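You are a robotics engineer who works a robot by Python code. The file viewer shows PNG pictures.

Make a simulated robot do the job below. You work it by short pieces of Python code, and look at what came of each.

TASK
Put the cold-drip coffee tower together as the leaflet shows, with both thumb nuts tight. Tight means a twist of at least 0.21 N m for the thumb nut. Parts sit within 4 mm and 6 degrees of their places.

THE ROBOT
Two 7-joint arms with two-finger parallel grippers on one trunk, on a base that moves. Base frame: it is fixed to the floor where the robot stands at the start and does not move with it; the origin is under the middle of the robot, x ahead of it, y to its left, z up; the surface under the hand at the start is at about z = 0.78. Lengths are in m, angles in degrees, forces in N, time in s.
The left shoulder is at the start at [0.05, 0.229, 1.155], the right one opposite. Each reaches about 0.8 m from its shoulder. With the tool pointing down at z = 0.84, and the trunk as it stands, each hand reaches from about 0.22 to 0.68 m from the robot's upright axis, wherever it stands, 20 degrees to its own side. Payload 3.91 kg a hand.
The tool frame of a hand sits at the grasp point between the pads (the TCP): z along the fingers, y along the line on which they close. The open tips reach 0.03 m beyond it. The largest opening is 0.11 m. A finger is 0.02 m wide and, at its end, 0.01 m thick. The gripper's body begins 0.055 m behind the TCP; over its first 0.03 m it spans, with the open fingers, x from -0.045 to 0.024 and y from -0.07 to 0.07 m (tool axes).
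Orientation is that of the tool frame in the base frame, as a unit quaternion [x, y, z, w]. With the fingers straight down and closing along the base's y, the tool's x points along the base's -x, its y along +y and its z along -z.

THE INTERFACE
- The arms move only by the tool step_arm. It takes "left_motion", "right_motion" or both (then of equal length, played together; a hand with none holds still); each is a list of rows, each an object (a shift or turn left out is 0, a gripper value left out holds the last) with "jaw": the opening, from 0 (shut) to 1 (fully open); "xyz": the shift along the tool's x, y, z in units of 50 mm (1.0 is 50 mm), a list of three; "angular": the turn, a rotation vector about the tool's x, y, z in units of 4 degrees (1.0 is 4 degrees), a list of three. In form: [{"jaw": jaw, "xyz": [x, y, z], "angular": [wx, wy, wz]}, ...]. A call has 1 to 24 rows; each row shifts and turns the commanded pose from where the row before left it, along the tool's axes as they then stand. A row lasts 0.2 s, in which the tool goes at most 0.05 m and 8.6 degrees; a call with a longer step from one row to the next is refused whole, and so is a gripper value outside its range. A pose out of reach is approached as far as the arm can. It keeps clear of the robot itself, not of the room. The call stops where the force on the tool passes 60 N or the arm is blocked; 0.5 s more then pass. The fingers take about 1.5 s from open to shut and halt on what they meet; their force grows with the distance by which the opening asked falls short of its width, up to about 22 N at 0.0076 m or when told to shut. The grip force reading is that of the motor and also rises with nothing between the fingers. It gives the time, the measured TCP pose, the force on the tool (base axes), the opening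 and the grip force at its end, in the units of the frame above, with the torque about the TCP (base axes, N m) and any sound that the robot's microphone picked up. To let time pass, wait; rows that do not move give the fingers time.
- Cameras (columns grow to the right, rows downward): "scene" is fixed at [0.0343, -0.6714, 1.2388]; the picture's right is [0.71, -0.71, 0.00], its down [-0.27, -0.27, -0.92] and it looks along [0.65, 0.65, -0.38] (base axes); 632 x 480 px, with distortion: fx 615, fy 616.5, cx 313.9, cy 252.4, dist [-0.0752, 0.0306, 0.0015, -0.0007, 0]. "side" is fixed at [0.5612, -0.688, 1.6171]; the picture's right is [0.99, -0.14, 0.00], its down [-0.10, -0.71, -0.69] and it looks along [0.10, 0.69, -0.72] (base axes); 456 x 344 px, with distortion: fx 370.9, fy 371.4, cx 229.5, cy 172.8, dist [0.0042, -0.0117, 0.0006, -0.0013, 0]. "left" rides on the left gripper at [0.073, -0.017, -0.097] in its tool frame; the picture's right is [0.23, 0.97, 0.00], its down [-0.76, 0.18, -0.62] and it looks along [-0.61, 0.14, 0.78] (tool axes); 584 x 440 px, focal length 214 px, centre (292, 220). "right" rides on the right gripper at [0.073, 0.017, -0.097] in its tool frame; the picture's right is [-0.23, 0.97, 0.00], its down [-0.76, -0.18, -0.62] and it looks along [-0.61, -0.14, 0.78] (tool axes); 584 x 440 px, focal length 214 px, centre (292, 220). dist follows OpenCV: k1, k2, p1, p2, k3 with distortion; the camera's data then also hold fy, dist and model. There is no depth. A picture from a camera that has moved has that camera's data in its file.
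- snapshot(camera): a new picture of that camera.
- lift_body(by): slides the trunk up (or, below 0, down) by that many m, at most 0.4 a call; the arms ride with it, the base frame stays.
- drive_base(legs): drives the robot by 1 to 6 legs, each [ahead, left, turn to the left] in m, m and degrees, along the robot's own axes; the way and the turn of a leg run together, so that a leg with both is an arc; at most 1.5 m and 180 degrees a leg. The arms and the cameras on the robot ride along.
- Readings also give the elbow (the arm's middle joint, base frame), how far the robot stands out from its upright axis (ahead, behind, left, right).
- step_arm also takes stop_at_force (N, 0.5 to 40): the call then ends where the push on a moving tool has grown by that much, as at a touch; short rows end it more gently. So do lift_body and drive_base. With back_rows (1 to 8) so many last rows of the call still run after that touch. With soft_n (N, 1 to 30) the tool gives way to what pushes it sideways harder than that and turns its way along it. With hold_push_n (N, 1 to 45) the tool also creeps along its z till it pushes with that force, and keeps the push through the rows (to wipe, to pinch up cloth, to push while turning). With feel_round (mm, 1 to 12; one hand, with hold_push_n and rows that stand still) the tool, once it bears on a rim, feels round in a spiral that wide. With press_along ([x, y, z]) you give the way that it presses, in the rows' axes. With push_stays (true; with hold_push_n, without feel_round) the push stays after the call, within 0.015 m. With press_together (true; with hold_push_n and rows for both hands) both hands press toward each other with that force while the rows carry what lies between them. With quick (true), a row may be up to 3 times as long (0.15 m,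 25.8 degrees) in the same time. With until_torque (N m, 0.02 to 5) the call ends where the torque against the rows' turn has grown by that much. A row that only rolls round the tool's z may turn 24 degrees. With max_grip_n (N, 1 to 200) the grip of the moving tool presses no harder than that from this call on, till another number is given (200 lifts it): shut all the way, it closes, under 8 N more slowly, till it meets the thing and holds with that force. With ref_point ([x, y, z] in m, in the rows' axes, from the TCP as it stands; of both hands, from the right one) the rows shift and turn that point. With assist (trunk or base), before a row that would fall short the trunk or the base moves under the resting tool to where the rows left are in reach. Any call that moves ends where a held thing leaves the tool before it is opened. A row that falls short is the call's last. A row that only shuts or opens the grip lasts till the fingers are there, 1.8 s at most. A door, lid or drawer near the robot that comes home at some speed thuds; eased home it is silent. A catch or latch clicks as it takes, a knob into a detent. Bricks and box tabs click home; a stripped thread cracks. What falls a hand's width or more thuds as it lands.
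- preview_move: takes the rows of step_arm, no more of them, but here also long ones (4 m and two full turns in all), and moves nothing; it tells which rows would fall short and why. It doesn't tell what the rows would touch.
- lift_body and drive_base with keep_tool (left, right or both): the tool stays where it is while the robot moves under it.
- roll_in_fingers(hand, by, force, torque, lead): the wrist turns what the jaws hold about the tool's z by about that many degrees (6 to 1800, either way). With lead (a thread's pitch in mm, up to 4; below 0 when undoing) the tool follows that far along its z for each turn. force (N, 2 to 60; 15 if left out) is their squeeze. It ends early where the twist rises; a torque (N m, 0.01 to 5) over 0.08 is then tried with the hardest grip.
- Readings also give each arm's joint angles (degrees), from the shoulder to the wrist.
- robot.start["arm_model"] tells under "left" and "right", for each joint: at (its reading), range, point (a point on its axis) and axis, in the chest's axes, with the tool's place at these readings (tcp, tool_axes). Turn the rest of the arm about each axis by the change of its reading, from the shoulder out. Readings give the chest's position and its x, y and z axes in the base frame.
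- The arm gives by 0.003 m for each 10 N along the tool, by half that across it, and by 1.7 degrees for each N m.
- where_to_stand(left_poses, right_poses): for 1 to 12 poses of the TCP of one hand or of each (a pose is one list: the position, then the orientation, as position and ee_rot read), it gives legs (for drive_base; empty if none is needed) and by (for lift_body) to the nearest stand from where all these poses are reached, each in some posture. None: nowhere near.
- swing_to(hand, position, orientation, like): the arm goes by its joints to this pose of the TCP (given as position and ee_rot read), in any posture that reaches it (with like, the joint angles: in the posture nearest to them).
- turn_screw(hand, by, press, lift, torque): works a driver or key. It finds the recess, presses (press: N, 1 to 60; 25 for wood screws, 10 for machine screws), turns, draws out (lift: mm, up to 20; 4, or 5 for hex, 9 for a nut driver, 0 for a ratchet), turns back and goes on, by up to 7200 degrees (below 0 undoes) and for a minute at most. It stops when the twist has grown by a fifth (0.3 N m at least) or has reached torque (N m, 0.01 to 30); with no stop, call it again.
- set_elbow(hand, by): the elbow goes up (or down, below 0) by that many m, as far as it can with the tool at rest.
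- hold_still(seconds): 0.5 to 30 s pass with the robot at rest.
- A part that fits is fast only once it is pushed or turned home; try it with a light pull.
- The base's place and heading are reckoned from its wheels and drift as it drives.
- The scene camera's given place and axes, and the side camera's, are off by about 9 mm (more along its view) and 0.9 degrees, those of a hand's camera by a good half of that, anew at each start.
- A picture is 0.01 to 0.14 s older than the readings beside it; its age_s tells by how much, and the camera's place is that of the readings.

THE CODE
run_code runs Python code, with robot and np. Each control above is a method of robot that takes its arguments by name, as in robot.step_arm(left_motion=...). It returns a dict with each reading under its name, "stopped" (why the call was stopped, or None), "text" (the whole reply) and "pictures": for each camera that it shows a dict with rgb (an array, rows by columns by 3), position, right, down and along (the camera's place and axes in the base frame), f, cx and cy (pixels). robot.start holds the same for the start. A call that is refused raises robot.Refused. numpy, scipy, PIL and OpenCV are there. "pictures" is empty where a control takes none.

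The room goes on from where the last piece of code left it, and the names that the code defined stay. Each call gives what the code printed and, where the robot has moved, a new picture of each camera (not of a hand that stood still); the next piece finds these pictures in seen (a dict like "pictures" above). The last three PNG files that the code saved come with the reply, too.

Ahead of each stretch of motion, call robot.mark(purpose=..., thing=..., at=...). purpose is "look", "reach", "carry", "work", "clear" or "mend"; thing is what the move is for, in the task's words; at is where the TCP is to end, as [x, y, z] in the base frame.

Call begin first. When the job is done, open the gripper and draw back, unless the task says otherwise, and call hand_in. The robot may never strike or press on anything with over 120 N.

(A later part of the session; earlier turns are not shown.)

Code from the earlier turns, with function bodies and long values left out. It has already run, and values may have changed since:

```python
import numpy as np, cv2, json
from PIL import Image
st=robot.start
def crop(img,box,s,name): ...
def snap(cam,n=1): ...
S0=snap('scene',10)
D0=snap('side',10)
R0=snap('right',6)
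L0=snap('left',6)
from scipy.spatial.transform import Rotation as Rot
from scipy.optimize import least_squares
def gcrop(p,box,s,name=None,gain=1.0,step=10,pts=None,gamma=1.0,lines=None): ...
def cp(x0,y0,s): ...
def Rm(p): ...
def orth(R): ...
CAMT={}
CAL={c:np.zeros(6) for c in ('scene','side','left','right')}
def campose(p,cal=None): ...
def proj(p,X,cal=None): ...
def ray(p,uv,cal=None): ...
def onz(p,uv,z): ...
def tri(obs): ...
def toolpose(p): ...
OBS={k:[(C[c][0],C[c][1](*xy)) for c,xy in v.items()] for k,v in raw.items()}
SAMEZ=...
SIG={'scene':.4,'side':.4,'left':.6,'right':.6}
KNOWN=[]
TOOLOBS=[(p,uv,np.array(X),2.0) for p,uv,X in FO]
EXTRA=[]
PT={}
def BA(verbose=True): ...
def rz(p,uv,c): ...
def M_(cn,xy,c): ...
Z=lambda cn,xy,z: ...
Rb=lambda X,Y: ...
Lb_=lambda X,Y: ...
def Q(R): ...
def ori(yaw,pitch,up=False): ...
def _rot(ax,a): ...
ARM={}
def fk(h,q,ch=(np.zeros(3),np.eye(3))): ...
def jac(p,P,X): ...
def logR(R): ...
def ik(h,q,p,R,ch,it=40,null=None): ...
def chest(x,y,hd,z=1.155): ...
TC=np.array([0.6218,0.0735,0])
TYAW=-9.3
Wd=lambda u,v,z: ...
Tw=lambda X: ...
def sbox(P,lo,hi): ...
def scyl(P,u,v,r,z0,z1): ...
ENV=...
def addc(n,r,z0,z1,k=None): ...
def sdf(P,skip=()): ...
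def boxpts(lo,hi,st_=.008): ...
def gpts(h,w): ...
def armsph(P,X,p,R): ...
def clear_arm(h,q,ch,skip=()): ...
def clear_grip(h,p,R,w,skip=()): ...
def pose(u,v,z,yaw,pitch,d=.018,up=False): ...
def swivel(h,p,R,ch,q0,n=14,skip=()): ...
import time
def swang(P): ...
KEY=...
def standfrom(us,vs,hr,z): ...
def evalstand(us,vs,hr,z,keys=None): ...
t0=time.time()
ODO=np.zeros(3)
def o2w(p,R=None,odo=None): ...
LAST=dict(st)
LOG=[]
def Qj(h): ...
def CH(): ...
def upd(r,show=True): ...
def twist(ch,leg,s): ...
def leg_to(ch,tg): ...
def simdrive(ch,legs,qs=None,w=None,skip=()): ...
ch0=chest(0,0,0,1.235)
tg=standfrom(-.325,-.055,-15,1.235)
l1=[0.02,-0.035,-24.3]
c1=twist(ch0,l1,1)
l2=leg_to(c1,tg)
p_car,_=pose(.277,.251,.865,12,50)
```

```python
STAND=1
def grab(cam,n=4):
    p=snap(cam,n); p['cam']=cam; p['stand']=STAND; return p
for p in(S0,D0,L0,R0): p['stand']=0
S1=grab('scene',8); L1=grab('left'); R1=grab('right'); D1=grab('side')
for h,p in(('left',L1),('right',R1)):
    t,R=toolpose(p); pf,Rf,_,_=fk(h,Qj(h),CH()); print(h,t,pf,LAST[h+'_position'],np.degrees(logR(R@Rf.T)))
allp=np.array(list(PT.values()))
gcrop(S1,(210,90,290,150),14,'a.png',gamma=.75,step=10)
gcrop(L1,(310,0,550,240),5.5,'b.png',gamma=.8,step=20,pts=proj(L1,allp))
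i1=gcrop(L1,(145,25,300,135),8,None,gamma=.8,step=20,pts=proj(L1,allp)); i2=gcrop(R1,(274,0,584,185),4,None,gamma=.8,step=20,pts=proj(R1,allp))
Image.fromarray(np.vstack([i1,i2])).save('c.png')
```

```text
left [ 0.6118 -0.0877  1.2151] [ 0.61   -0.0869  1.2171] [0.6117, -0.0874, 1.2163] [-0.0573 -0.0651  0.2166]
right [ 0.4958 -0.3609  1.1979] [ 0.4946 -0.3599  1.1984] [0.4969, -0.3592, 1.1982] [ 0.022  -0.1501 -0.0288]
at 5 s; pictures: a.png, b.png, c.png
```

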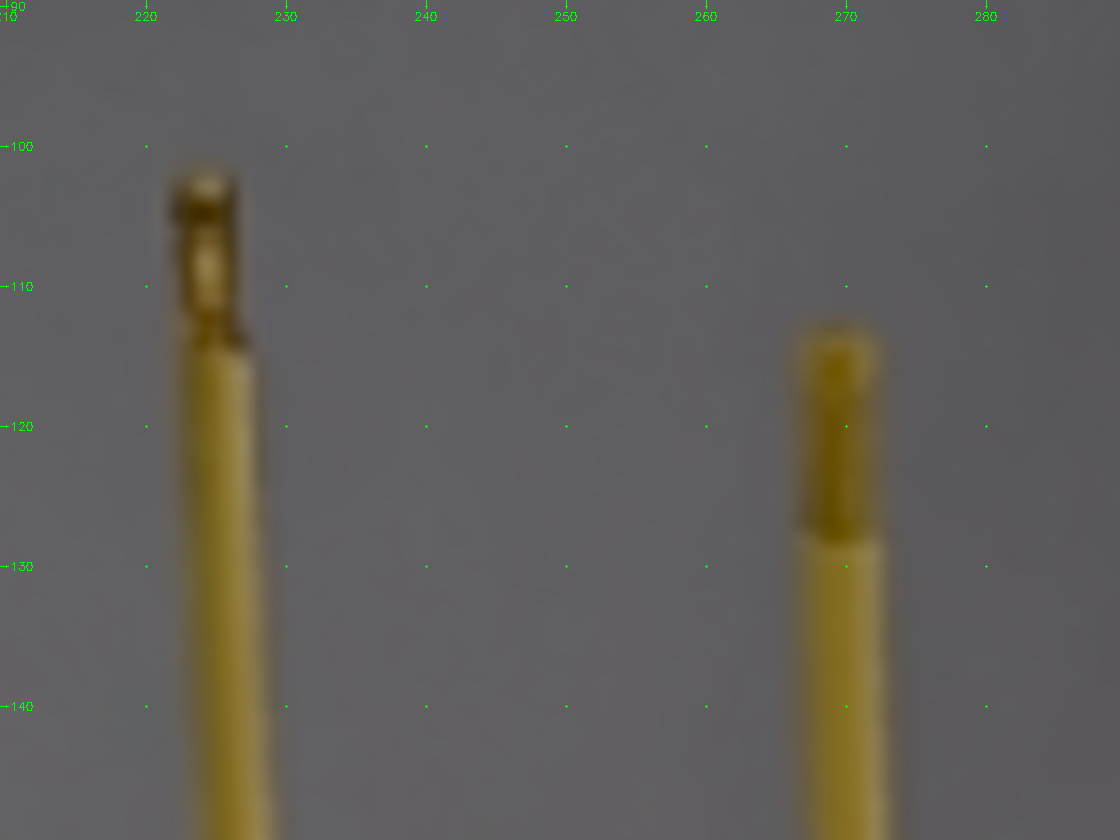

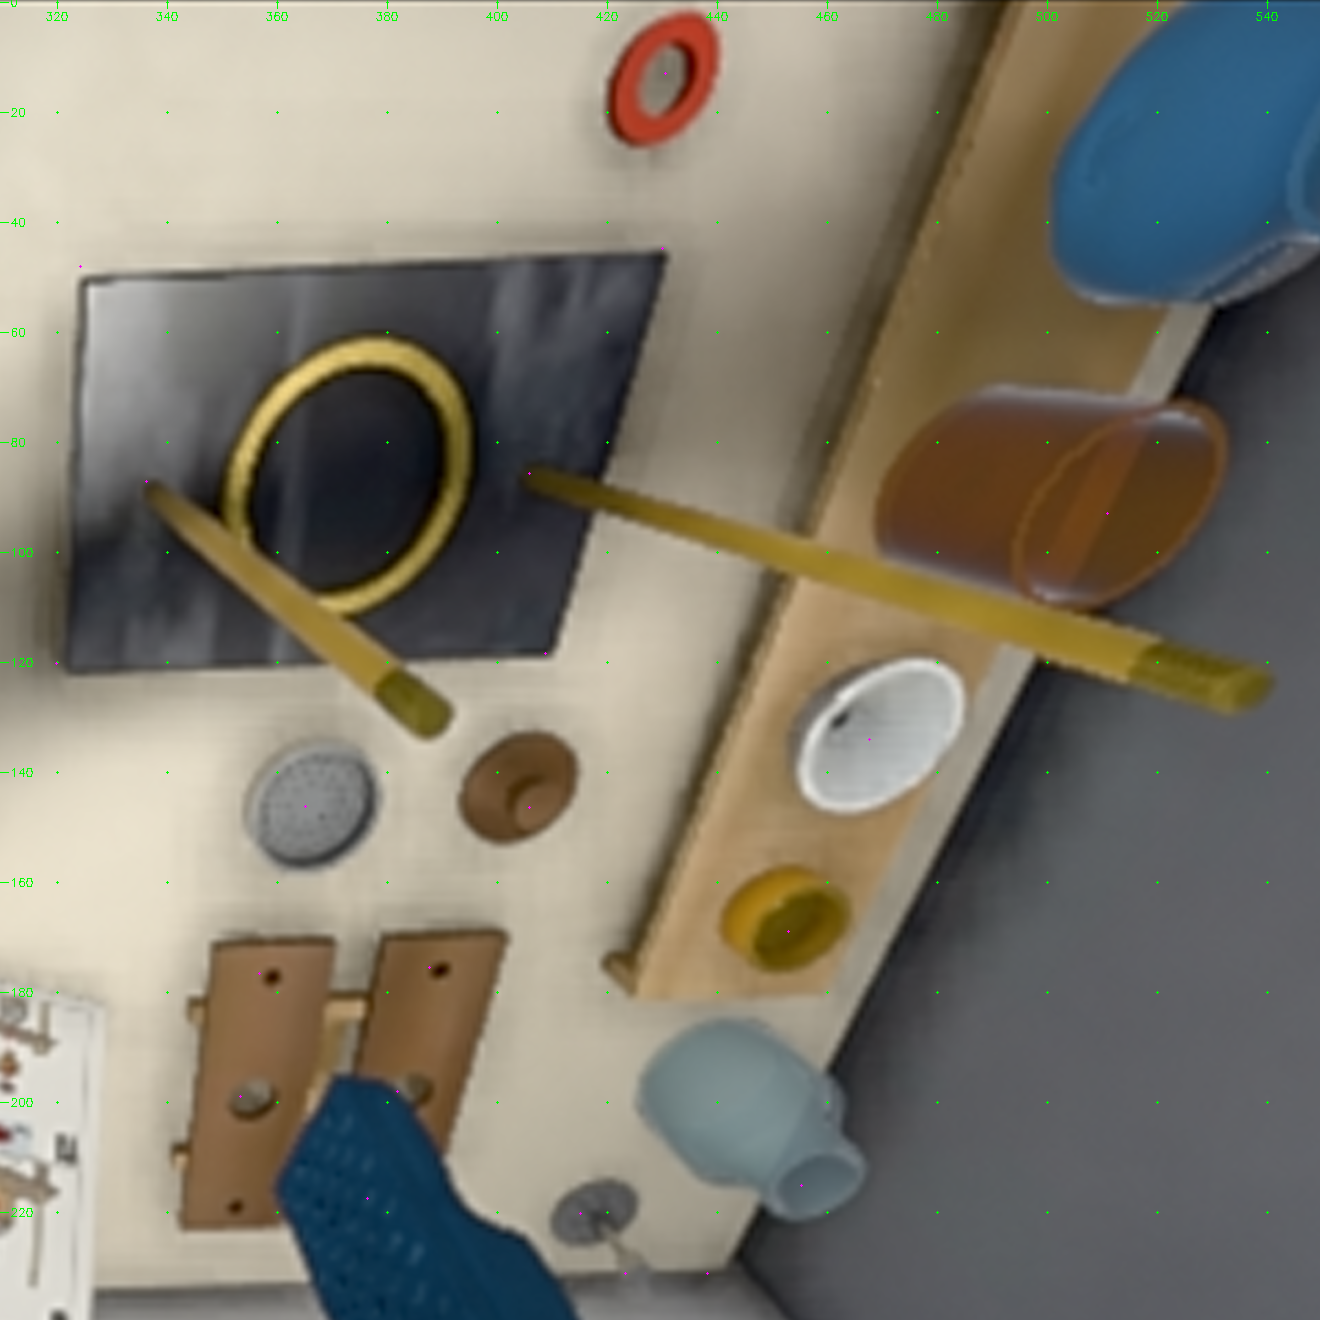

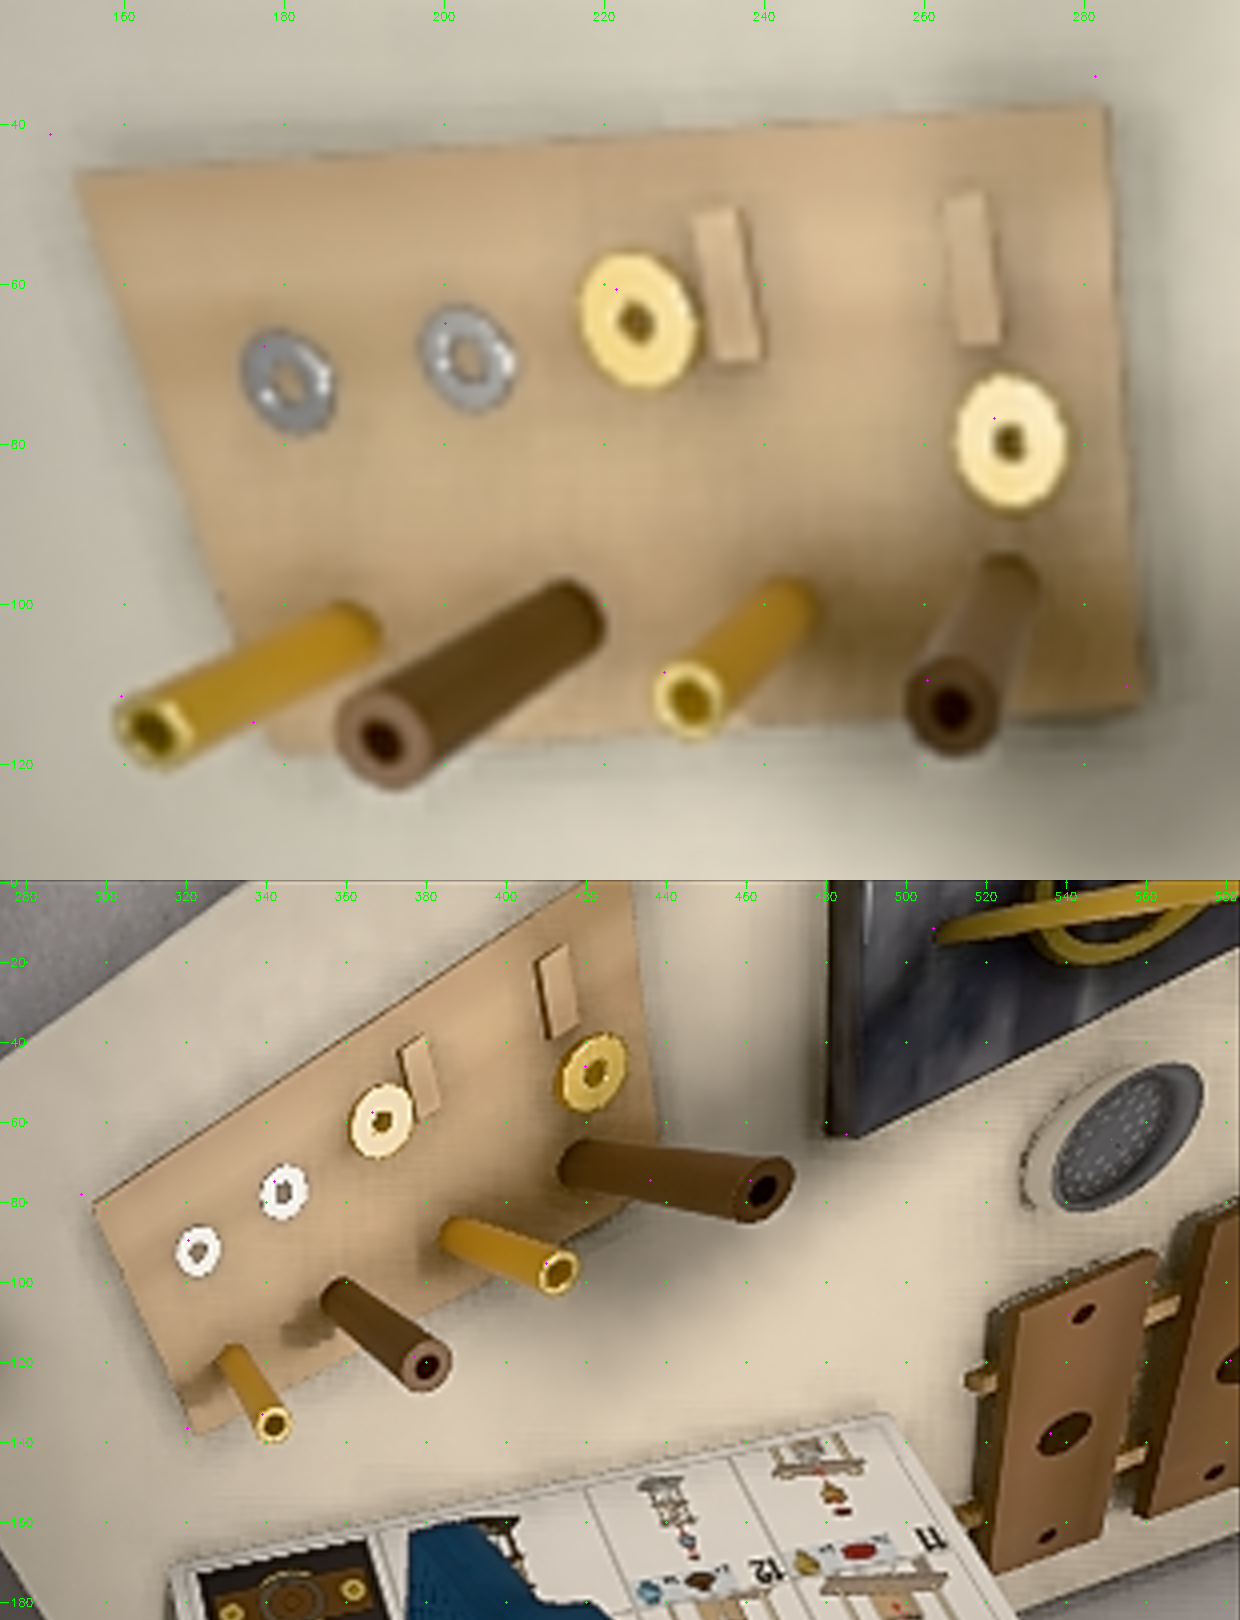

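```python
ODOS={0:np.zeros(3),1:np.zeros(3)}
def campose(p,cal=None):
    c=(cal or CAL)[p['cam']]
    if '_R' not in p: p['_R']=orth(Rm(p))
    R=p['_R']; o=np.array(p['position'],float)
    if p['cam'] in('left','right'):
        od=(cal or {}).get(('odo',p['stand']),ODOS[p['stand']]); Z=_rot(np.array([0,0,1.]),od[2]); o=Z@o+[od[0],od[1],0]; R=Z@R
        e=(cal or {}).get(('pic',id(p)),p.get('err'))
        if e is not None: o=o+e[:3]; R=cv2.Rodrigues(e[3:].copy())[0]@R
    return o+R@c[:3], R@cv2.Rodrigues(c[3:6].copy())[0]
def toolpose(p,cal=None):
    z=dict(cal or CAL); z[p['cam']]=np.zeros(6); o,R=campose(p,z); t,Rc=CAMT[p['cam']]; Rt=R@Rc.T
    return o-Rt@t,Rt
def addobs(p,box,s,d,oy=0,ox=0):
    f=cp(box[0],box[1],s)
    for k,(X,Y) in d.items(): OBS.setdefault(k,[]).append((p,f(X-ox,Y-oy)))
addobs(L1,(310,0),5.5,dict(bFR=(83,279),bFL=(666,254),bBL=(552,655),bBR=(68,673),gasket=(667,79),rodRb=(152,490),rodLb=(531,479),sieve=(315,808),lid=(533,809),chamber=(1120,502),funnel=(880,736),valve=(797,929),carafe=(817,1184),fdisc=(596,1213),ftop=(638,1277),B1=(272,977),Bc=(252,1099),B2=(236,1207),A1=(440,970),TBL=(724,1268),rodR=(430,718),rodL=(1249,690)))
addobs(L1,(145,25),8,dict(tFR=(75,175),tFL=(1107,103),tBL=(1141,704),w2=(290,382),w1=(469,359),nut2=(636,322),nut1=(1010,441),bs2=(152,731),br2=(383,741),bs1=(689,702),br1=(952,707)))
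addobs(R1,(274,0),4,dict(tFR=(95,329),tBR=(195,557),w2=(199,372),w1=(284,313),nut2=(383,242),nut1=(595,194),bs2=(274,545),br2=(428,486),bs1=(559,393),br1=(764,311),bBR=(860,255),rodRb=(940,56),sieve=(1128,257),B1=(1084,433),Bc=(1065,553),B2=(1047,655),A2=(1214,593)))
addobs(S1,(210,90),14,dict(rodL=(205,183),rodR=(838,340)))
addobs(D0,(165,70),7,dict(rodL=(325,70),rodR=(304,302)))
SAMEZ[2].append('B2'); SAMEZ.append(['rodL','rodR'])
EXTRA[:]=[lambda P,cal: np.r_[(P['rodL']-P['rodLb'])[:2],(P['rodR']-P['rodRb'])[:2]]/.0005]
ODOPRIOR={1:(np.zeros(3),np.array([.006,.006,.015]))}
def BA(verbose=1,only=None):
    names=list(OBS); pics={}
    for k in names:
        for p,uv in OBS[k]: pics.setdefault(id(p),(p,[],[])); pics[id(p)][1].append(k); pics[id(p)][2].append(uv)
    hp=[p for p,_,_ in pics.values() if p['cam'] in('left','right')]
    blocks=[(c,CAL[c]) for c in('scene','side','left','right')]+[(('odo',s),ODOS[s]) for s in sorted({p['stand'] for p in hp}) if s]+[(('pic',id(p)),p.get('err',np.zeros(6))) for p in hp]+[(k,PT[k] if k in PT else tri(OBS[k])) for k in names]
    ix=np.cumsum([0]+[len(b[1]) for b in blocks]); x0=np.concatenate([b[1] for b in blocks])
    un=lambda x:{b[0]:x[ix[i]:ix[i+1]] for i,b in enumerate(blocks)}
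    def res(x):
        V=un(x); r=[]
        for p,ks,uvs in pics.values(): r.append(((proj(p,np.array([V[k] for k in ks]),V)-np.array(uvs))/SIG[p['cam']]).ravel())
        for p,uv,X,s in TOOLOBS:
            t,R=toolpose(p,V); r.append((proj(p,t+R@X,V)-uv)/s)
        for c in('scene','side','left','right'): r.append(V[c]/((1 if c in('scene','side') else .55)*np.array([.005,.005,.008,.009,.009,.009])))
        for p in hp: r.append(V[('pic',id(p))]/np.array([.0007]*3+[.0015]*3))
        for s in ODOS:
            if ('odo',s) in V: r.append((V[('odo',s)]-ODOPRIOR[s][0])/ODOPRIOR[s][1])
        for g in SAMEZ:
            z=np.array([V[k][2] for k in g]); r.append((z-z.mean())/.0005)
        for k,X,s in KNOWN: r.append((V[k]-X)/s)
        for f in EXTRA: r.append(np.array(f(V,V)))
        return np.concatenate(r)
    sol=least_squares(res,x0,loss='soft_l1',x_scale=.001,max_nfev=40); V=un(sol.x)
    sd=un(np.sqrt(np.diag(np.linalg.pinv(sol.jac.T@sol.jac))))
    for c in CAL: CAL[c]=V[c]
    for s in ODOS:
        if ('odo',s) in V: ODOS[s]=V[('odo',s)]
    for p in hp: p['err']=V[('pic',id(p))]
    for k in names: PT[k]=V[k]
    ODO[:]=ODOS[STAND]
    if verbose:
        for c in CAL: print(c,CAL[c][:3]*1000,np.degrees(CAL[c][3:]))
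        print('odo',ODOS)
        for k in (only or names): print(k,Tw(PT[k]),'sd',np.round(sd[k]*1000,1),'maxres',round(max(np.abs(proj(p,PT[k])-uv).max() for p,uv in OBS[k]),1))
    return sol.cost
t0=time.time();print(BA(),time.time()-t0)
```

```text
scene [ -2.3271   0.1634 -17.6116] [ 0.6754 -0.2424 -0.1396]
side [-2.759  -1.9145 -5.7745] [-0.0918  0.1686  0.2485]
left [ 0.1357  1.1107 -2.5392] [ 0.479  -0.0965 -0.2272]
right [-0.5735 -1.2566  1.9219] [ 0.5023  0.2819 -0.109 ]
odo {0: array([0., 0., 0.]), 1: array([-0.0032,  0.0039, -0.012 ])}
br1 [ 0.0139 -0.2124  0.929 ] sd [1.7 1.5 1.9] maxres 0.3
bs1 [ 0.0153 -0.2722  0.9065] sd [1.7 1.6 1.9] maxres 0.2
br2 [ 0.0166 -0.3319  0.9288] sd [1.7 1.8 1.9] maxres 0.2
bs2 [ 0.0177 -0.3918  0.9067] sd [1.8 2.  2. ] maxres 0.3
nut1 [-0.0212 -0.2072  0.8039] sd [1.7 1.5 2.4] maxres 0.3
nut2 [-0.0487 -0.2956  0.8044] sd [1.6 1.6 2.3] maxres 0.4
w1 [-0.0423 -0.3425  0.793 ] sd [1.7 1.8 2.4] maxres 0.3
w2 [-0.0387 -0.3891  0.7929] sd [1.7 1.9 2.4] maxres 0.3
tFL [-0.0858 -0.1796  0.7875] sd [1.5 1.4 2.4] maxres 0.7
tFR [-0.0804 -0.428   0.7876] sd [1.7 2.  2.4] maxres 0.5
tBR [ 0.0477 -0.4252  0.7877] sd [2.1 2.2 2.4] maxres 0.9
tBL [ 0.043  -0.1773  0.7878] sd [2.  1.6 2.4] maxres 0.4
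bFL [-0.0648  0.0955  0.8003] sd [1.8 1.6 2.5] maxres 0.7
bFR [-0.0641 -0.1006  0.8006] sd [1.6 1.4 2.4] maxres 1.1
bBR [ 0.0621 -0.0998  0.8004] sd [2.1 1.5 2.4] maxres 0.6
bBL [0.0616 0.096  0.8004] sd [2.3 1.8 2.5] maxres 0.5
gasket [-0.1092  0.0865  0.7866] sd [1.7 1.6 2.7] maxres 0.5
A1 [0.2003 0.085  0.8011] sd [2.9 2.  2.6] maxres 0.1
Ac [0.2701 0.087  0.8011] sd [3.3 2.4 2.6] maxres 0.2
A2 [0.3399 0.0871 0.8011] sd [3.5 2.4 2.6] maxres 0.3
B1 [0.2021 0.0053 0.801 ] sd [2.7 1.8 2.6] maxres 0.1
Bc [0.2715 0.0067 0.8012] sd [3.  2.  2.6] maxres 0.2
TFL [-0.1595  0.3093  0.7768] sd [2.2 2.7 2.9] maxres 0.6
TBL [0.4183 0.3161 0.7768] sd [4.5 3.3 3. ] maxres 0.4
rodLb [-0.0009  0.0691  0.8012] sd [1.9 1.5 2.5] maxres 0.5
rodRb [-0.0008 -0.0717  0.8006] sd [1.7 1.3 2.4] maxres 0.6
sieve [0.1229 0.0131 0.7972] sd [2.5 1.7 2.6] maxres 0.6
lid [0.1202 0.1024 0.811 ] sd [2.7 2.4 2.9] maxres 1.6
globe [-0.0853  0.22    0.9058] sd [2.1 2.4 2.5] maxres 0.8
chamber [0.0032 0.2192 0.8837] sd [2.4 2.1 2.4] maxres 0.9
funnel [0.0883 0.2185 0.8318] sd [2.7 2.2 2.7] maxres 0.2
valve [0.1688 0.2202 0.8339] sd [3.2 2.8 2.9] maxres 0.5
carafe [0.277  0.2508 0.8756] sd [3.7 2.9 2.8] maxres 0.1
ftop [0.3696 0.2231 0.8319] sd [4.2 3.2 3.1] maxres 0.7
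fdisc [0.3687 0.2222 0.7805] sd [4.2 3.1 3.3] maxres 0.2
B2 [0.3414 0.0074 0.8011] sd [3.6 2.4 2.7] maxres 0.3
rodR [-0.0008 -0.0717  1.0982] sd [1.7 1.3 1.5] maxres 0.2
rodL [-0.0009  0.069   1.098 ] sd [1.9 1.5 1.5] maxres 0.3
41.97831780050683 9.122641801834106
at 5 s; pictures: none, as the robot has not moved
```

```python
from scipy.spatial.transform import Slerp
from scipy.ndimage import uniform_filter1d
TC[:]=0.5*(PT['rodL']+PT['rodR'])*[1,1,0]; d=PT['rodL']-PT['rodR']; TYAW=-np.degrees(np.arctan2(d[0],d[1])); RT=Rot.from_euler('z',TYAW,degrees=True).as_matrix(); print(TC,TYAW,np.linalg.norm(d))
PICS={'left':L1,'right':R1}
def cur(h):
    p,R=o2w(LAST[h+'_position'],Rot.from_quat(LAST[h+'_ee_rot']).as_matrix())
    pf,Rf,_,_=fk(h,Qj(h),CH()); ps=[p,p,pf]; Rs=[R,R,Rf]
    pc=PICS.get(h)
    if pc is not None and pc.get('t',LAST['time_s'])>=LAST['time_s']-.05:
        t,Rc=toolpose(pc)
        if np.linalg.norm(t-p)<.005: ps+=[t,t,t]; Rs+=[Rc,Rc,Rc]
    return np.mean(ps,0),Rot.from_matrix(np.array(Rs)).mean().as_matrix()
def mkpath(p0,R0_,j0,wps,sm=1.6,wmax=7.5):
    # wps: (p,R,jaw,step in m per row)
    T=[0];P=[p0];Rs=[R0_];J=[j0]
    for p,R,j,v in wps:
        R=Rs[-1] if R is None else R; j=J[-1] if j is None else j
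        dt=max(np.linalg.norm(p-P[-1])/v,np.degrees(np.linalg.norm(logR(R@Rs[-1].T)))/wmax,.05)
        T.append(T[-1]+dt);P.append(np.array(p));Rs.append(R);J.append(j)
    T=np.array(T); n=int(np.ceil(T[-1]+sm-1e-6)); T*=(n-sm)/T[-1] if n>sm else 1
    K=40; t=np.clip(np.arange(-2*K,(n+2)*K+1)/K-sm/2,0,T[-1])
    pos=np.stack([np.interp(t,T,np.array(P)[:,i]) for i in range(3)],1); q=Slerp(T,Rot.from_matrix(np.array(Rs)))(t).as_quat()
    for i in range(1,len(q)):
        if q[i]@q[i-1]<0: q[i]*=-1
    w=max(1,int(sm*K)//2*2-1); pos=uniform_filter1d(pos,w,axis=0,mode='nearest'); q=uniform_filter1d(q,w,axis=0,mode='nearest'); jw=np.interp(t,T,J)
    out=[(pos[(i+2)*K],Rot.from_quat(q[(i+2)*K]).as_matrix(),jw[(i+2)*K]) for i in range(1,n+1)]
    out[-1]=(P[-1],Rs[-1],J[-1]); return out
def torows(p0,R0_,path,j0=None):
    rows=[];p,R=p0,R0_;jl=j0
    for pp,RR,j in path:
        r={'xyz':[round(float(x),5) for x in R.T@(pp-p)/.05],'angular':[round(float(x),5) for x in np.degrees(logR(R.T@RR))/4]}
        if j is not None and (jl is None or abs(j-jl)>1e-6): r['jaw']=round(float(np.clip(j/.11,0,1)),4); jl=j
        rows.append(r);p,R=pp,RR
    return rows
JAW={'left':.11,'right':.11}; HELD={'left':None,'right':None}
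def simpath(h,path,q=None,ch=None,skip=(),verbose=True,held=None,every=1):
    q=Qj(h) if q is None else np.array(q,float); ch=ch or CH(); p0,R0_,_,_=fk(h,q,ch); lo,hi=ARM[h]['rng'].T; held=HELD[h] if held is None else held; worst=1
    for i,(p,R,j) in enumerate(path):
        for s in(.5,1): q,e=ikw(h,q,p0+(p-p0)*s,Rot.from_rotvec(logR(R@R0_.T)*s).as_matrix()@R0_,ch)
        p0,R0_=p,R; P=fk(h,q,ch)[2]; ca=clear_arm(h,q,ch,skip); cg=clear_grip(h,p,R,max(j,HW[h]),skip); chd=''
        if held is not None:
            D=sdf(held@R.T+p,skip); k=min(D,key=lambda k:D[k].min()); chd='held %.3f %s'%(D[k].min(),k)
        worst=min(worst,ca[0])
        if verbose and (i%every==0 or i==len(path)-1): print('%2d'%(i+1),np.round(Tw(p),3),np.round(q).astype(int),'sw%4d'%swang(P),'el',np.round(Tw(P[3]),2),'arm %.3f %s'%ca,'body %.3f %s'%cg[0],'fing %.3f %s'%cg[1],chd,'ERR %.3f'%e if e>1e-3 else '','LIM' if np.minimum(q-lo,hi-q).min()<3 else '')
    return q,worst
HW={'left':0,'right':0}
ikw=lambda h,q,p,R,ch: ik(h,q,p,R,ch,12)
def plan(h,wps,**k):
    p0,R0_=cur(h); path=mkpath(p0,R0_,JAW[h],wps,**k); return path,torows(p0,R0_,path,JAW[h])
cu,cv_,_=Tw(PT['carafe'])
G=pose(cu,cv_,.864,14,49,.016)
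wps=[(*pose(.07,.03,1.17,-5,80),.10,.045),(*pose(.19,.20,1.07,10,58),.08,.045),(G[0]-G[1][:,2]*.08,G[1],.07,.04),(*G,.07,.02)]
path,rows=plan('left',wps); q,_=simpath('left',path)
print(robot.preview_move(left_motion=rows)['text'])
```

```text
[0.6207 0.0723 0.    ] -9.264443787320175 0.14065603339442506
 1 [ 0.016 -0.151  1.214] [ 110   52  -83  108  109 -107   60] sw  -4 el [-0.08  0.12  1.31] arm 0.141 partition body 0.171 rodR fing 0.088 rodR   
 2 [ 0.027 -0.114  1.209] [ 109   58  -83  110  106 -107   57] sw  -5 el [-0.1   0.15  1.3 ] arm 0.114 partition body 0.164 rodR fing 0.084 rodR   
 3 [ 0.038 -0.073  1.203] [ 109   65  -83  110  103 -107   52] sw  -8 el [-0.12  0.17  1.29] arm 0.088 partition body 0.157 rodR fing 0.091 rodR   
 4 [ 0.049 -0.033  1.197] [ 108   71  -84  110   99 -106   47] sw  -9 el [-0.14  0.19  1.28] arm 0.068 partition body 0.150 rodR fing 0.075 rodR   
 5 [0.061 0.008 1.191] [ 108   77  -84  108   96 -104   41] sw -11 el [-0.16  0.21  1.27] arm 0.052 partition body 0.145 rodR fing 0.077 rodR   
 6 [0.077 0.045 1.178] [ 107   81  -85  106   91 -101   37] sw -11 el [-0.18  0.22  1.26] arm 0.041 partition body 0.134 rodL fing 0.090 rodL   
 7 [0.098 0.077 1.16 ] [104  84 -86 104  86 -94  33] sw -10 el [-0.2   0.23  1.25] arm 0.034 partition body 0.120 rodL fing 0.104 rodL   
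 8 [0.12  0.108 1.14 ] [102  86 -88 101  82 -87  31] sw  -8 el [-0.21  0.23  1.25] arm 0.030 partition body 0.100 rodL fing 0.114 rodL   
 9 [0.141 0.14  1.121] [100  88 -90  97  79 -79  29] sw  -6 el [-0.21  0.24  1.24] arm 0.028 partition body 0.084 rodL fing 0.127 rodL   
10 [0.162 0.172 1.102] [ 97  88 -92  92  77 -70  28] sw  -3 el [-0.22  0.24  1.24] arm 0.028 partition body 0.078 rodL fing 0.097 partition   
11 [0.18  0.197 1.078] [ 95  88 -95  87  75 -61  28] sw   0 el [-0.21  0.24  1.24] arm 0.029 partition body 0.073 partition fing 0.074 partition   
12 [0.191 0.209 1.044] [ 91  87 -98  85  74 -52  30] sw   5 el [-0.21  0.23  1.24] arm 0.030 partition body 0.061 partition fing 0.063 partition   
13 [0.199 0.218 1.008] [  87   85 -101   81   72  -44   34] sw  10 el [-0.2   0.23  1.23] arm 0.032 partition body 0.053 partition fing 0.055 partition   
14 [0.208 0.228 0.972] [  83   83 -104   77   70  -35   38] sw  16 el [-0.19  0.22  1.23] arm 0.037 partition body 0.045 partition fing 0.046 partition   
15 [0.218 0.236 0.941] [  79   79 -106   71   68  -28   41] sw  21 el [-0.17  0.22  1.22] arm 0.045 partition body 0.037 partition fing 0.039 partition   
16 [0.229 0.24  0.922] [  76   75 -107   65   72  -24   40] sw  24 el [-0.16  0.21  1.21] arm 0.055 partition body 0.033 partition fing 0.032 carafe_n   
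17 [0.241 0.243 0.908] [  74   71 -108   59   78  -21   35] sw  27 el [-0.14  0.19  1.2 ] arm 0.054 partition body 0.030 partition fing 0.018 carafe_n   
18 [0.253 0.246 0.893] [  71   67 -107   51   87  -20   27] sw  28 el [-0.13  0.18  1.19] arm 0.050 partition body 0.027 partition fing 0.012 carafe_n   
19 [0.264 0.249 0.881] [  67   62 -103   43   97  -19   16] sw  28 el [-0.11  0.16  1.17] arm 0.047 partition body 0.025 partition fing 0.011 carafe   
20 [0.268 0.249 0.876] [  65   61 -101   40  100  -19   12] sw  27 el [-0.11  0.16  1.16] arm 0.046 partition body 0.024 partition fing 0.007 carafe   
every row is in reach
at 5 s; pictures: scene, side
```

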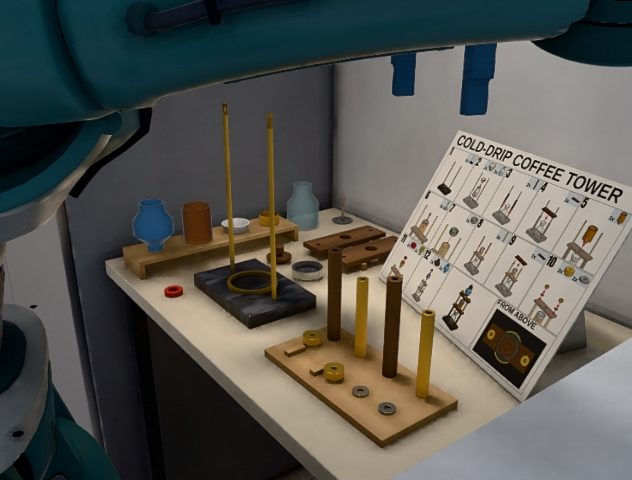

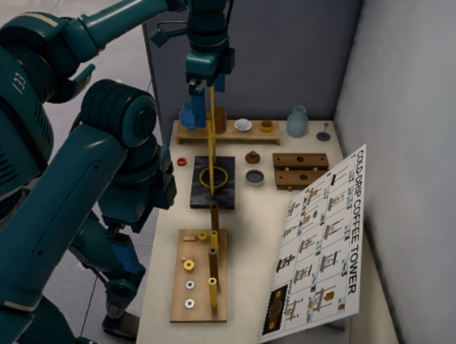

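```python
def go(h,wps,sim=True,show=True,sm=1.6,extra=(),skip=(),**kw):
    path,rows=plan(h,wps,sm=sm); rows+=list(extra)
    assert len(rows)<=24,len(rows)
    q,w=simpath(h,path,verbose=False,skip=skip)
    r=robot.step_arm(**{h+'_motion':rows},**kw); upd(r,False); JAW[h]=path[-1][2]
    after(h,r); p,R=cur(h)
    print('stopped:',r['stopped'],'| t',r['time_s'],'| at',Tw(p),'miss',(Tw(p)-Tw(path[-1][0]))*1000,'deg',np.degrees(logR(R@path[-1][1].T)))
    print(' q',Qj(h),'sim',np.round(q),'sw',round(swang(fk(h,Qj(h),CH())[2])),'clear',clear_arm(h,Qj(h),CH()),'chest z',LAST['chest position'][2])
    print(' F',np.array(r[h+'_force'])@RT,'T',np.array(r[h+'_ft_torque'])@RT,'w',r[h+'_gripper_width'],'gf',r[h+'_gripper_force'],{k:v for k,v in r.items() if k not in st})
    return r
def after(h,r):
    if h in r.get('pictures',{}):
        p=dict(r['pictures'][h]); p['cam']=h; p['stand']=STAND; p['t']=r['time_s']; PICS[h]=p
r=go('left',[(*pose(.07,.03,1.17,-5,80),.09,.045),(*pose(.175,.175,1.085,8,61),.07,.045)])
print(r['pictures'].keys())
```

```text
stopped: None | t 7.7 | at [0.1666 0.175  1.1022] miss [0.2318 1.237  1.4343] deg [0.0533 0.2143 0.1744]
 q [ 97.   88.2 -91.2  91.1  77.2 -69.9  27.9] sim [ 97.  88. -92.  91.  77. -69.  28.] sw -4 clear (np.float64(0.029074644839049923), 'partition') chest z 1.2348
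 F [-0.5418  0.2156  0.5   ] T [-0.0213  0.0066  0.01  ] w 0.0703 gf 0.1 {"left joints allow a turn about the tool's z of": [200.0, -140.0]}
dict_keys([])
at 8 s; pictures: scene, left, side
```

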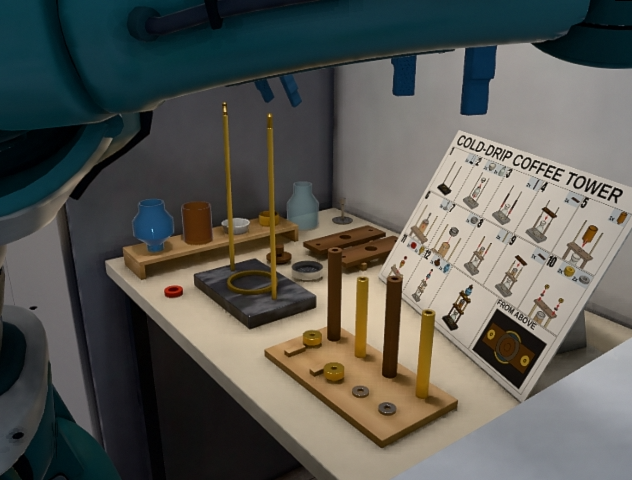

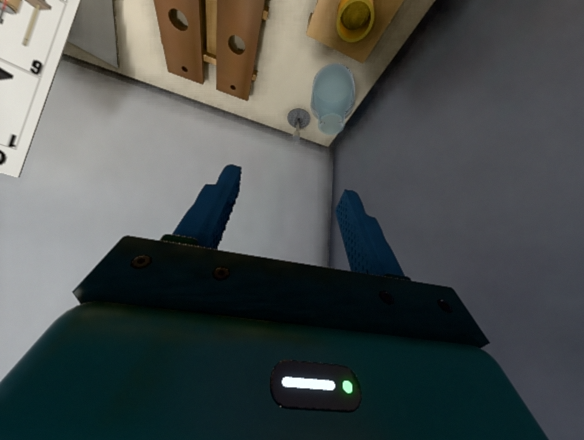

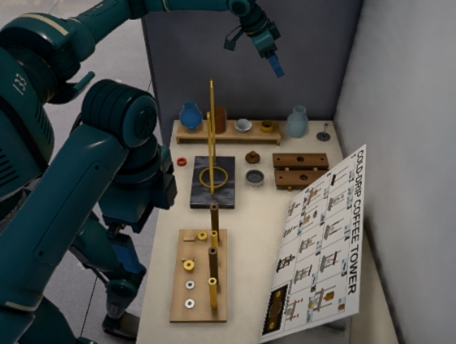

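```python
def after(h,r):
    p=dict(robot.snapshot(camera=h)['pictures'][h]); p['cam']=h; p['stand']=STAND; p['t']=1e9; PICS[h]=p
L2=grab('left'); PICS['left']=L2; S2=grab('scene'); D2=grab('side')
allp=np.array(list(PT.values()))
gcrop(L2,(150,0,410,160),5,'a.png',gamma=.7,step=20,pts=proj(L2,allp))
def tipcorners(h):
    p,R=cur(h); w=LAST[h+'_gripper_width']/2
    return [(np.array([[.01,s*w,-.02],[.01,s*w,.03],[-.01,s*w,.03],[-.01,s*w,-.02],[-.01,s*w,.03],[-.01,s*(w+.009),.03],[.01,s*(w+.009),.03],[.01,s*w,.03]])@R.T+p) for s in(-1,1)]
i1=gcrop(S2,(240,60,320,120),10,None,gamma=.6,lines=[proj(S2,X) for X in tipcorners('left')]); i2=gcrop(D2,(215,20,295,85),10,None,gamma=.6,lines=[proj(D2,X) for X in tipcorners('left')])
Image.fromarray(np.vstack([i1,i2])).save('b.png')
```

```text
at 8 s; pictures: a.png, b.png
```

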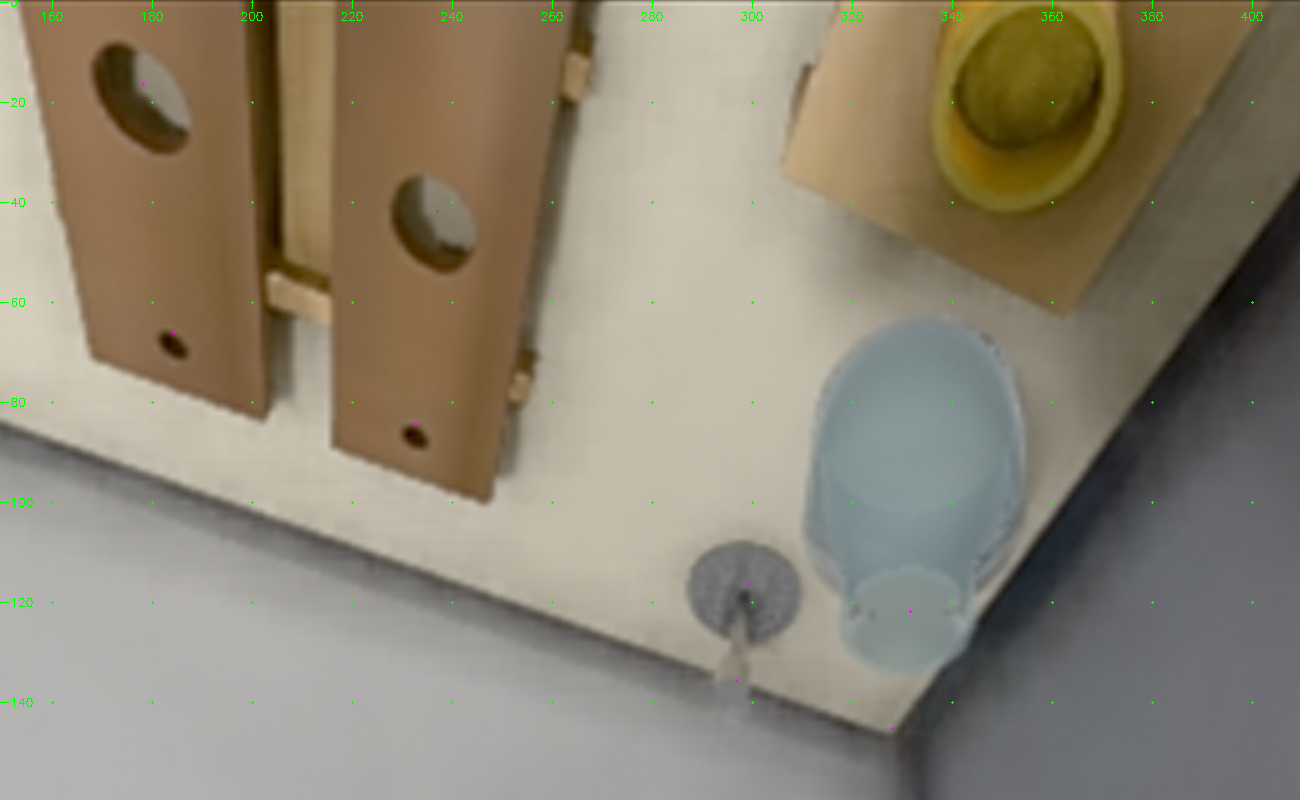

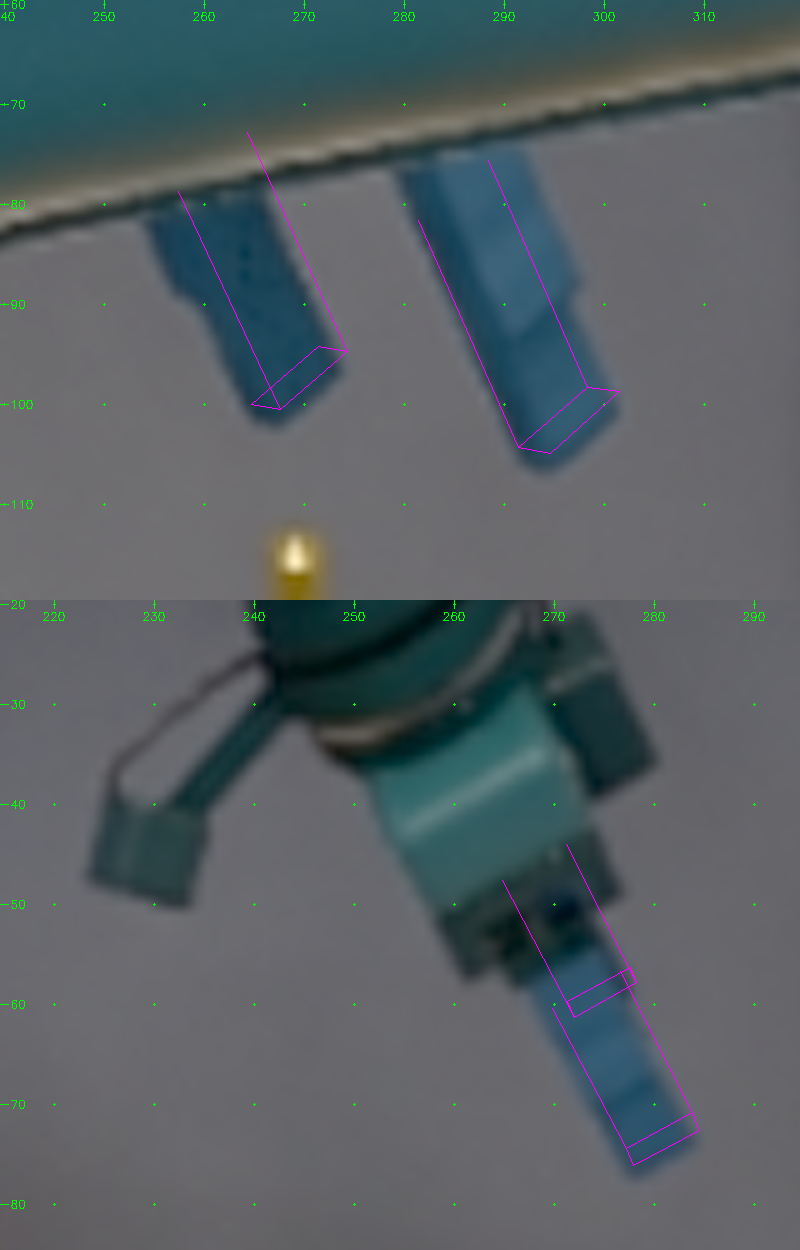

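```python
addobs(L2,(150,0),5,dict(Bc=(141,101),Ac=(434,224),B2=(173,345),A2=(414,437),valve=(1027,97),carafe=(905,619),fdisc=(744,593),TBL=(890,735)))
def addtool(p,hp,uv,X,s=.5):
    X=np.array(X); uv=np.array(uv)
    def f(V,_):
        t,R=toolpose(hp,V); return (proj(p,t+R@X,V)-uv)/s
    EXTRA.append(f)
w2=.0703/2
addtool(S2,L2,cp(240,60,10)(583,443),(0,-w2-.009,.03)); addtool(S2,L2,cp(240,60,10)(310,401),(0,w2,.03)); addtool(D2,L2,cp(215,20,10)(667,560),(0,-w2-.009,.03))
print(BA(only=['carafe','funnel','valve','rodL','rodR','rodLb','TFL','ftop','Bc','br1']))
def retower():
    global TYAW,RT
    TC[:]=0.5*(PT['rodL']+PT['rodR'])*[1,1,0]; d=PT['rodL']-PT['rodR']; TYAW=-np.degrees(np.arctan2(d[0],d[1])); RT=Rot.from_euler('z',TYAW,degrees=True).as_matrix(); print(TC,TYAW,np.linalg.norm(d))
retower()
```

```text
scene [ -3.6933  -0.1817 -18.185 ] [ 0.7752 -0.1884 -0.1255]
side [-4.68   -2.8723 -6.9347] [-0.0526  0.245   0.217 ]
left [ 0.1307  1.642  -3.8074] [ 0.4183 -0.1302 -0.1459]
right [-0.7918 -1.13    0.6405] [ 0.4238  0.3304 -0.0098]
odo {0: array([0., 0., 0.]), 1: array([-0.0042,  0.0037, -0.0116])}
carafe [0.2771 0.2509 0.8789] sd [2.4 2.  1.8] maxres 0.2
funnel [0.0889 0.2192 0.8348] sd [2.1 1.9 2. ] maxres 0.2
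valve [0.1692 0.2208 0.8369] sd [2.  1.7 1.9] maxres 0.5
rodL [-0.0006  0.07    1.1003] sd [1.5 1.4 1.2] maxres 0.3
rodR [-0.0007 -0.0705  1.1004] sd [1.4 1.2 1.2] maxres 0.2
rodLb [-0.0005  0.0702  0.8038] sd [1.5 1.4 1.8] maxres 0.5
TFL [-0.1584  0.3101  0.7798] sd [1.9 2.2 2. ] maxres 0.7
ftop [0.37   0.2235 0.8351] sd [3.2 2.8 2.4] maxres 0.7
Bc [0.2722 0.008  0.8039] sd [2.  1.7 1.7] maxres 0.2
br1 [ 0.0139 -0.2109  0.931 ] sd [1.4 1.3 1.4] maxres 0.3
46.15757355153269
[0.62   0.0722 0.    ] -9.309002068046327 0.14050153614304114
at 8 s; pictures: none, as the robot has not moved
```

```python
for k,e in list(ENV.items()):
    if e[0]=='b': ENV[k]=('b',np.array(e[1])+[0,0,.0025],np.array(e[2])+[0,0,.0025])
    elif e[0]=='c': ENV[k]=e[:4]+(e[4]+.0025,e[5]+.0025)
def revpts(prof,n=16):
    a_=np.linspace(0,2*np.pi,n,endpoint=False); out=[]
    for (r0,z0),(r1,z1) in zip(prof[:-1],prof[1:]):
        for t in np.linspace(0,1,max(2,int(np.hypot(r1-r0,z1-z0)/.01)+1)):
            r,z=r0+(r1-r0)*t,z0+(z1-z0)*t; out.append(np.stack([r*np.cos(a_),r*np.sin(a_),z+0*a_],1))
    return np.vstack(out)
def hold(h,G,ptsw): return (ptsw-G[0])@G[1]
cu,cv_,_=Tw(PT['carafe'])
G=pose(cu,cv_,.872,14,49,.02)
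wps=[(G[0]-G[1][:,2]*.075,G[1],.07,.045),(*G,.07,.02)]
path,rows=plan('left',wps); q,_=simpath('left',path,every=2)
PCAR=[(0,0),(.036,0),(.036,.053),(.021,.075),(.021,.099)]
hc=hold('left',G,revpts(PCAR)+Wd(cu,cv_,.78))
dz=.872-.78
wp2=[(*pose(cu-.005,cv_-.003,.91,14,49,.02),None,.02),(*pose(.17,.17,1.0,5,49,.02),None,.04),(*pose(0,.145,1.02,-15,49,.02),None,.04),(*pose(-.062,.10,.99,-25,49,.02),None,.03),(*pose(-.058,.035,.94,-15,49,.02),None,.03),(*pose(0,0,.925,0,49,.02),None,.02)]
path2=mkpath(*G,.042,wp2); q2,_=simpath('left',path2,q=q,held=hc,skip=('carafe','carafe_n'))
path3=mkpath(*path2[-1],[(*pose(0,0,.8035+dz,0,49,.02),None,.02)]); q3,_=simpath('left',path3,q=q2,held=hc,skip=('carafe','carafe_n'))
```

```text
1 [0.17  0.179 1.091] [ 96  88 -92  91  77 -67  28] sw  -2 el [-0.21  0.24  1.24] arm 0.029 partition body 0.075 rodL fing 0.096 partition   
 3 [0.192 0.206 1.021] [ 88  87 -99  85  72 -49  33] sw   7 el [-0.21  0.23  1.23] arm 0.031 partition body 0.064 partition fing 0.069 partition   
 5 [0.216 0.233 0.951] [  80   80 -105   73   68  -30   40] sw  19 el [-0.18  0.22  1.22] arm 0.043 partition body 0.040 partition fing 0.042 partition   
 7 [0.239 0.242 0.917] [  75   73 -107   62   76  -23   36] sw  25 el [-0.15  0.2   1.2 ] arm 0.055 partition body 0.031 partition fing 0.023 carafe_n   
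 9 [0.261 0.247 0.891] [  70   65 -105   48   91  -20   22] sw  27 el [-0.12  0.17  1.18] arm 0.049 partition body 0.026 partition fing 0.013 carafe_n   
10 [0.265 0.248 0.887] [  68   64 -103   45   94  -20   18] sw  27 el [-0.12  0.17  1.17] arm 0.047 partition body 0.025 partition fing 0.013 carafe_n   
 1 [0.264 0.248 0.893] [  70   65 -104   47   92  -21   20] sw  27 el [-0.12  0.17  1.18] arm 0.048 partition body 0.025 partition fing 0.041 partition held 0.006 table  
 2 [0.262 0.246 0.911] [  73   67 -105   51   88  -22   24] sw  25 el [-0.12  0.18  1.19] arm 0.049 partition body 0.027 partition fing 0.042 partition held 0.022 rack  
 3 [0.251 0.239 0.931] [  77   72 -107   60   80  -25   31] sw  23 el [-0.14  0.19  1.2 ] arm 0.056 partition body 0.034 partition fing 0.050 partition held 0.014 rack  
 4 [0.227 0.221 0.954] [  82   79 -107   72   70  -29   38] sw  19 el [-0.17  0.21  1.22] arm 0.047 partition body 0.051 partition fing 0.068 partition held 0.015 valve  
 5 [0.201 0.202 0.976] [  85   85 -105   84   65  -33   40] sw  15 el [-0.2   0.23  1.23] arm 0.033 partition body 0.069 partition fing 0.087 partition held 0.032 valve  
 6 [0.175 0.183 0.999] [  87   91 -104   94   62  -38   41] sw  11 el [-0.23  0.24  1.23] arm 0.023 partition body 0.068 rodL fing 0.107 partition held 0.054 valve  
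 7 [0.145 0.169 1.015] [  88   97 -102  102   62  -41   39] sw   9 el [-0.26  0.25  1.23] arm 0.019 partition body 0.052 rodL fing 0.114 rodL held 0.070 valve  
 8 [0.107 0.163 1.021] [  88  104 -101  110   65  -40   32] sw   8 el [-0.3   0.25  1.23] arm 0.028 partition body 0.039 rodL fing 0.079 rodL held 0.069 chamber  
 9 [0.068 0.158 1.026] [  87  111 -101  116   69  -39   24] sw   8 el [-0.34  0.25  1.24] arm 0.044 partition body 0.032 rodL fing 0.055 rodL held 0.046 chamber  
10 [0.029 0.153 1.03 ] [  86  119 -100  122   75  -37   14] sw   8 el [-0.38  0.25  1.24] arm 0.059 partition body 0.025 rodL fing 0.046 rodL held 0.038 chamber  
11 [-0.007  0.147  1.032] [  84  126 -100  127   82  -36    3] sw   9 el [-0.41  0.24  1.25] arm 0.073 partition body 0.043 rodL fing 0.038 rodL held 0.034 rodL  
12 [-0.034  0.134  1.025] [  84  130 -102  130   85  -34   -4] sw  11 el [-0.43  0.23  1.25] arm 0.085 partition body 0.054 rodL fing 0.027 rodL held 0.023 rodL  
13 [-0.056  0.118  1.014] [  83  133 -105  133   86  -31  -10] sw  13 el [-0.45  0.23  1.25] arm 0.097 partition body 0.069 rodL fing 0.039 rodL held 0.022 rodL  
14 [-0.071  0.1    1.001] [  83  134 -109  137   80  -29   -7] sw  15 el [-0.45  0.23  1.25] arm 0.110 partition body 0.076 rodL fing 0.050 rodL held 0.024 rodL  
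15 [-0.073  0.077  0.984] [  88  132 -117  140   61  -30   10] sw  13 el [-0.45  0.23  1.23] arm 0.109 rodL body 0.069 rodL fing 0.039 rodL held 0.020 rodL  
16 [-0.071  0.053  0.966] [  98  132 -129  143   44  -37   24] sw   6 el [-0.44  0.23  1.19] arm 0.106 rodL body 0.062 rodL fing 0.032 rodL held 0.022 rodL  LIM
17 [-0.064  0.035  0.954] [ 108  131 -139  144   32  -44   34] sw   0 el [-0.43  0.23  1.16] arm 0.100 rodL body 0.056 rodL fing 0.028 rodL held 0.025 rodL  LIM
18 [-0.048  0.024  0.949] [ 109  121 -144  143   21  -47   54] sw   4 el [-0.38  0.24  1.17] arm 0.088 partition body 0.045 rodL fing 0.022 rodL held 0.020 rodL  LIM
19 [-0.032  0.013  0.945] [ 104  107 -143  142   12  -52   75] sw  11 el [-0.32  0.25  1.2 ] arm 0.033 partition body 0.038 rodL fing 0.025 rodL held 0.022 rodL  LIM
20 [-0.018  0.003  0.941] [ 106   98 -146  141   10  -57   87] sw  15 el [-0.27  0.25  1.21] arm 0.018 partition body 0.032 rodL fing 0.029 rodL held 0.027 rodL  LIM
21 [-0.013 -0.     0.94 ] [ 106   95 -147  140   10  -59   91] sw  16 el [-0.25  0.25  1.21] arm 0.021 partition body 0.029 rodL fing 0.031 rodR held 0.030 base  LIM
 1 [-0.013  0.     0.936] [ 105   94 -147  140    9  -58   92] sw  17 el [-0.25  0.24  1.22] arm 0.020 partition body 0.029 rodL fing 0.031 rodL held 0.026 base  LIM
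 2 [-0.013  0.     0.925] [ 102   91 -147  138    6  -58   97] sw  20 el [-0.23  0.24  1.22] arm 0.020 partition body 0.029 rodL fing 0.031 rodL held 0.015 base  LIM
 3 [-0.013  0.     0.914] [  99   89 -147  137    3  -57  101] sw  23 el [-0.22  0.24  1.22] arm 0.022 partition body 0.029 rodL fing 0.031 rodL held 0.004 base  LIM
 4 [-0.013 -0.     0.911] [  98   88 -147  136    2  -57  102] sw  25 el [-0.22  0.24  1.22] arm 0.023 partition body 0.029 rodL fing 0.031 rodR held 0.000 base  LIM
at 8 s; pictures: none, as the robot has not moved
```

```python
robot.mark(purpose='reach',thing='carafe',at=[float(x) for x in G[0]])
r=go('left',[(G[0]-G[1][:,2]*.075,G[1],.07,.045),(*G,.07,.02)])
def circ(c,r,n=48):
    a_=np.linspace(0,2*np.pi,n+1); return np.array(c)+np.stack([r*np.cos(a_),r*np.sin(a_),0*a_],1)
def rings(p,xy,z0,prof): return [proj(p,circ([xy[0],xy[1],z0+z],r)) for r,z in prof if r>0]
L3=grab('left'); PICS['left']=L3
gcrop(L3,(140,0,440,260),4,'a.png',gamma=.7,step=20,lines=rings(L3,PT['carafe'],.78,PCAR)+[proj(L3,X) for X in tipcorners('left')]);
```

```text
stopped: None | t 10.2 | at [0.2637 0.2454 0.8993] miss [-1.1152 -2.7611 12.2152] deg [-1.4917 -1.5912 -0.2165]
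 q [  68.6   64.5 -103.5   46.2   96.3  -18.3   16.9] sim [  68.   64. -103.   45.   94.  -20.   18.] sw 28 clear (np.float64(0.045929119739152625), 'partition') chest z 1.2391
 F [-6.0536 -1.3976 18.9   ] T [-0.7261 -0.3926 -0.27  ] w 0.0703 gf 0.1 {"left joints allow a turn about the tool's z of": [190.0, -180.0]}
at 10 s; pictures: scene, right, left, side, a.png
```

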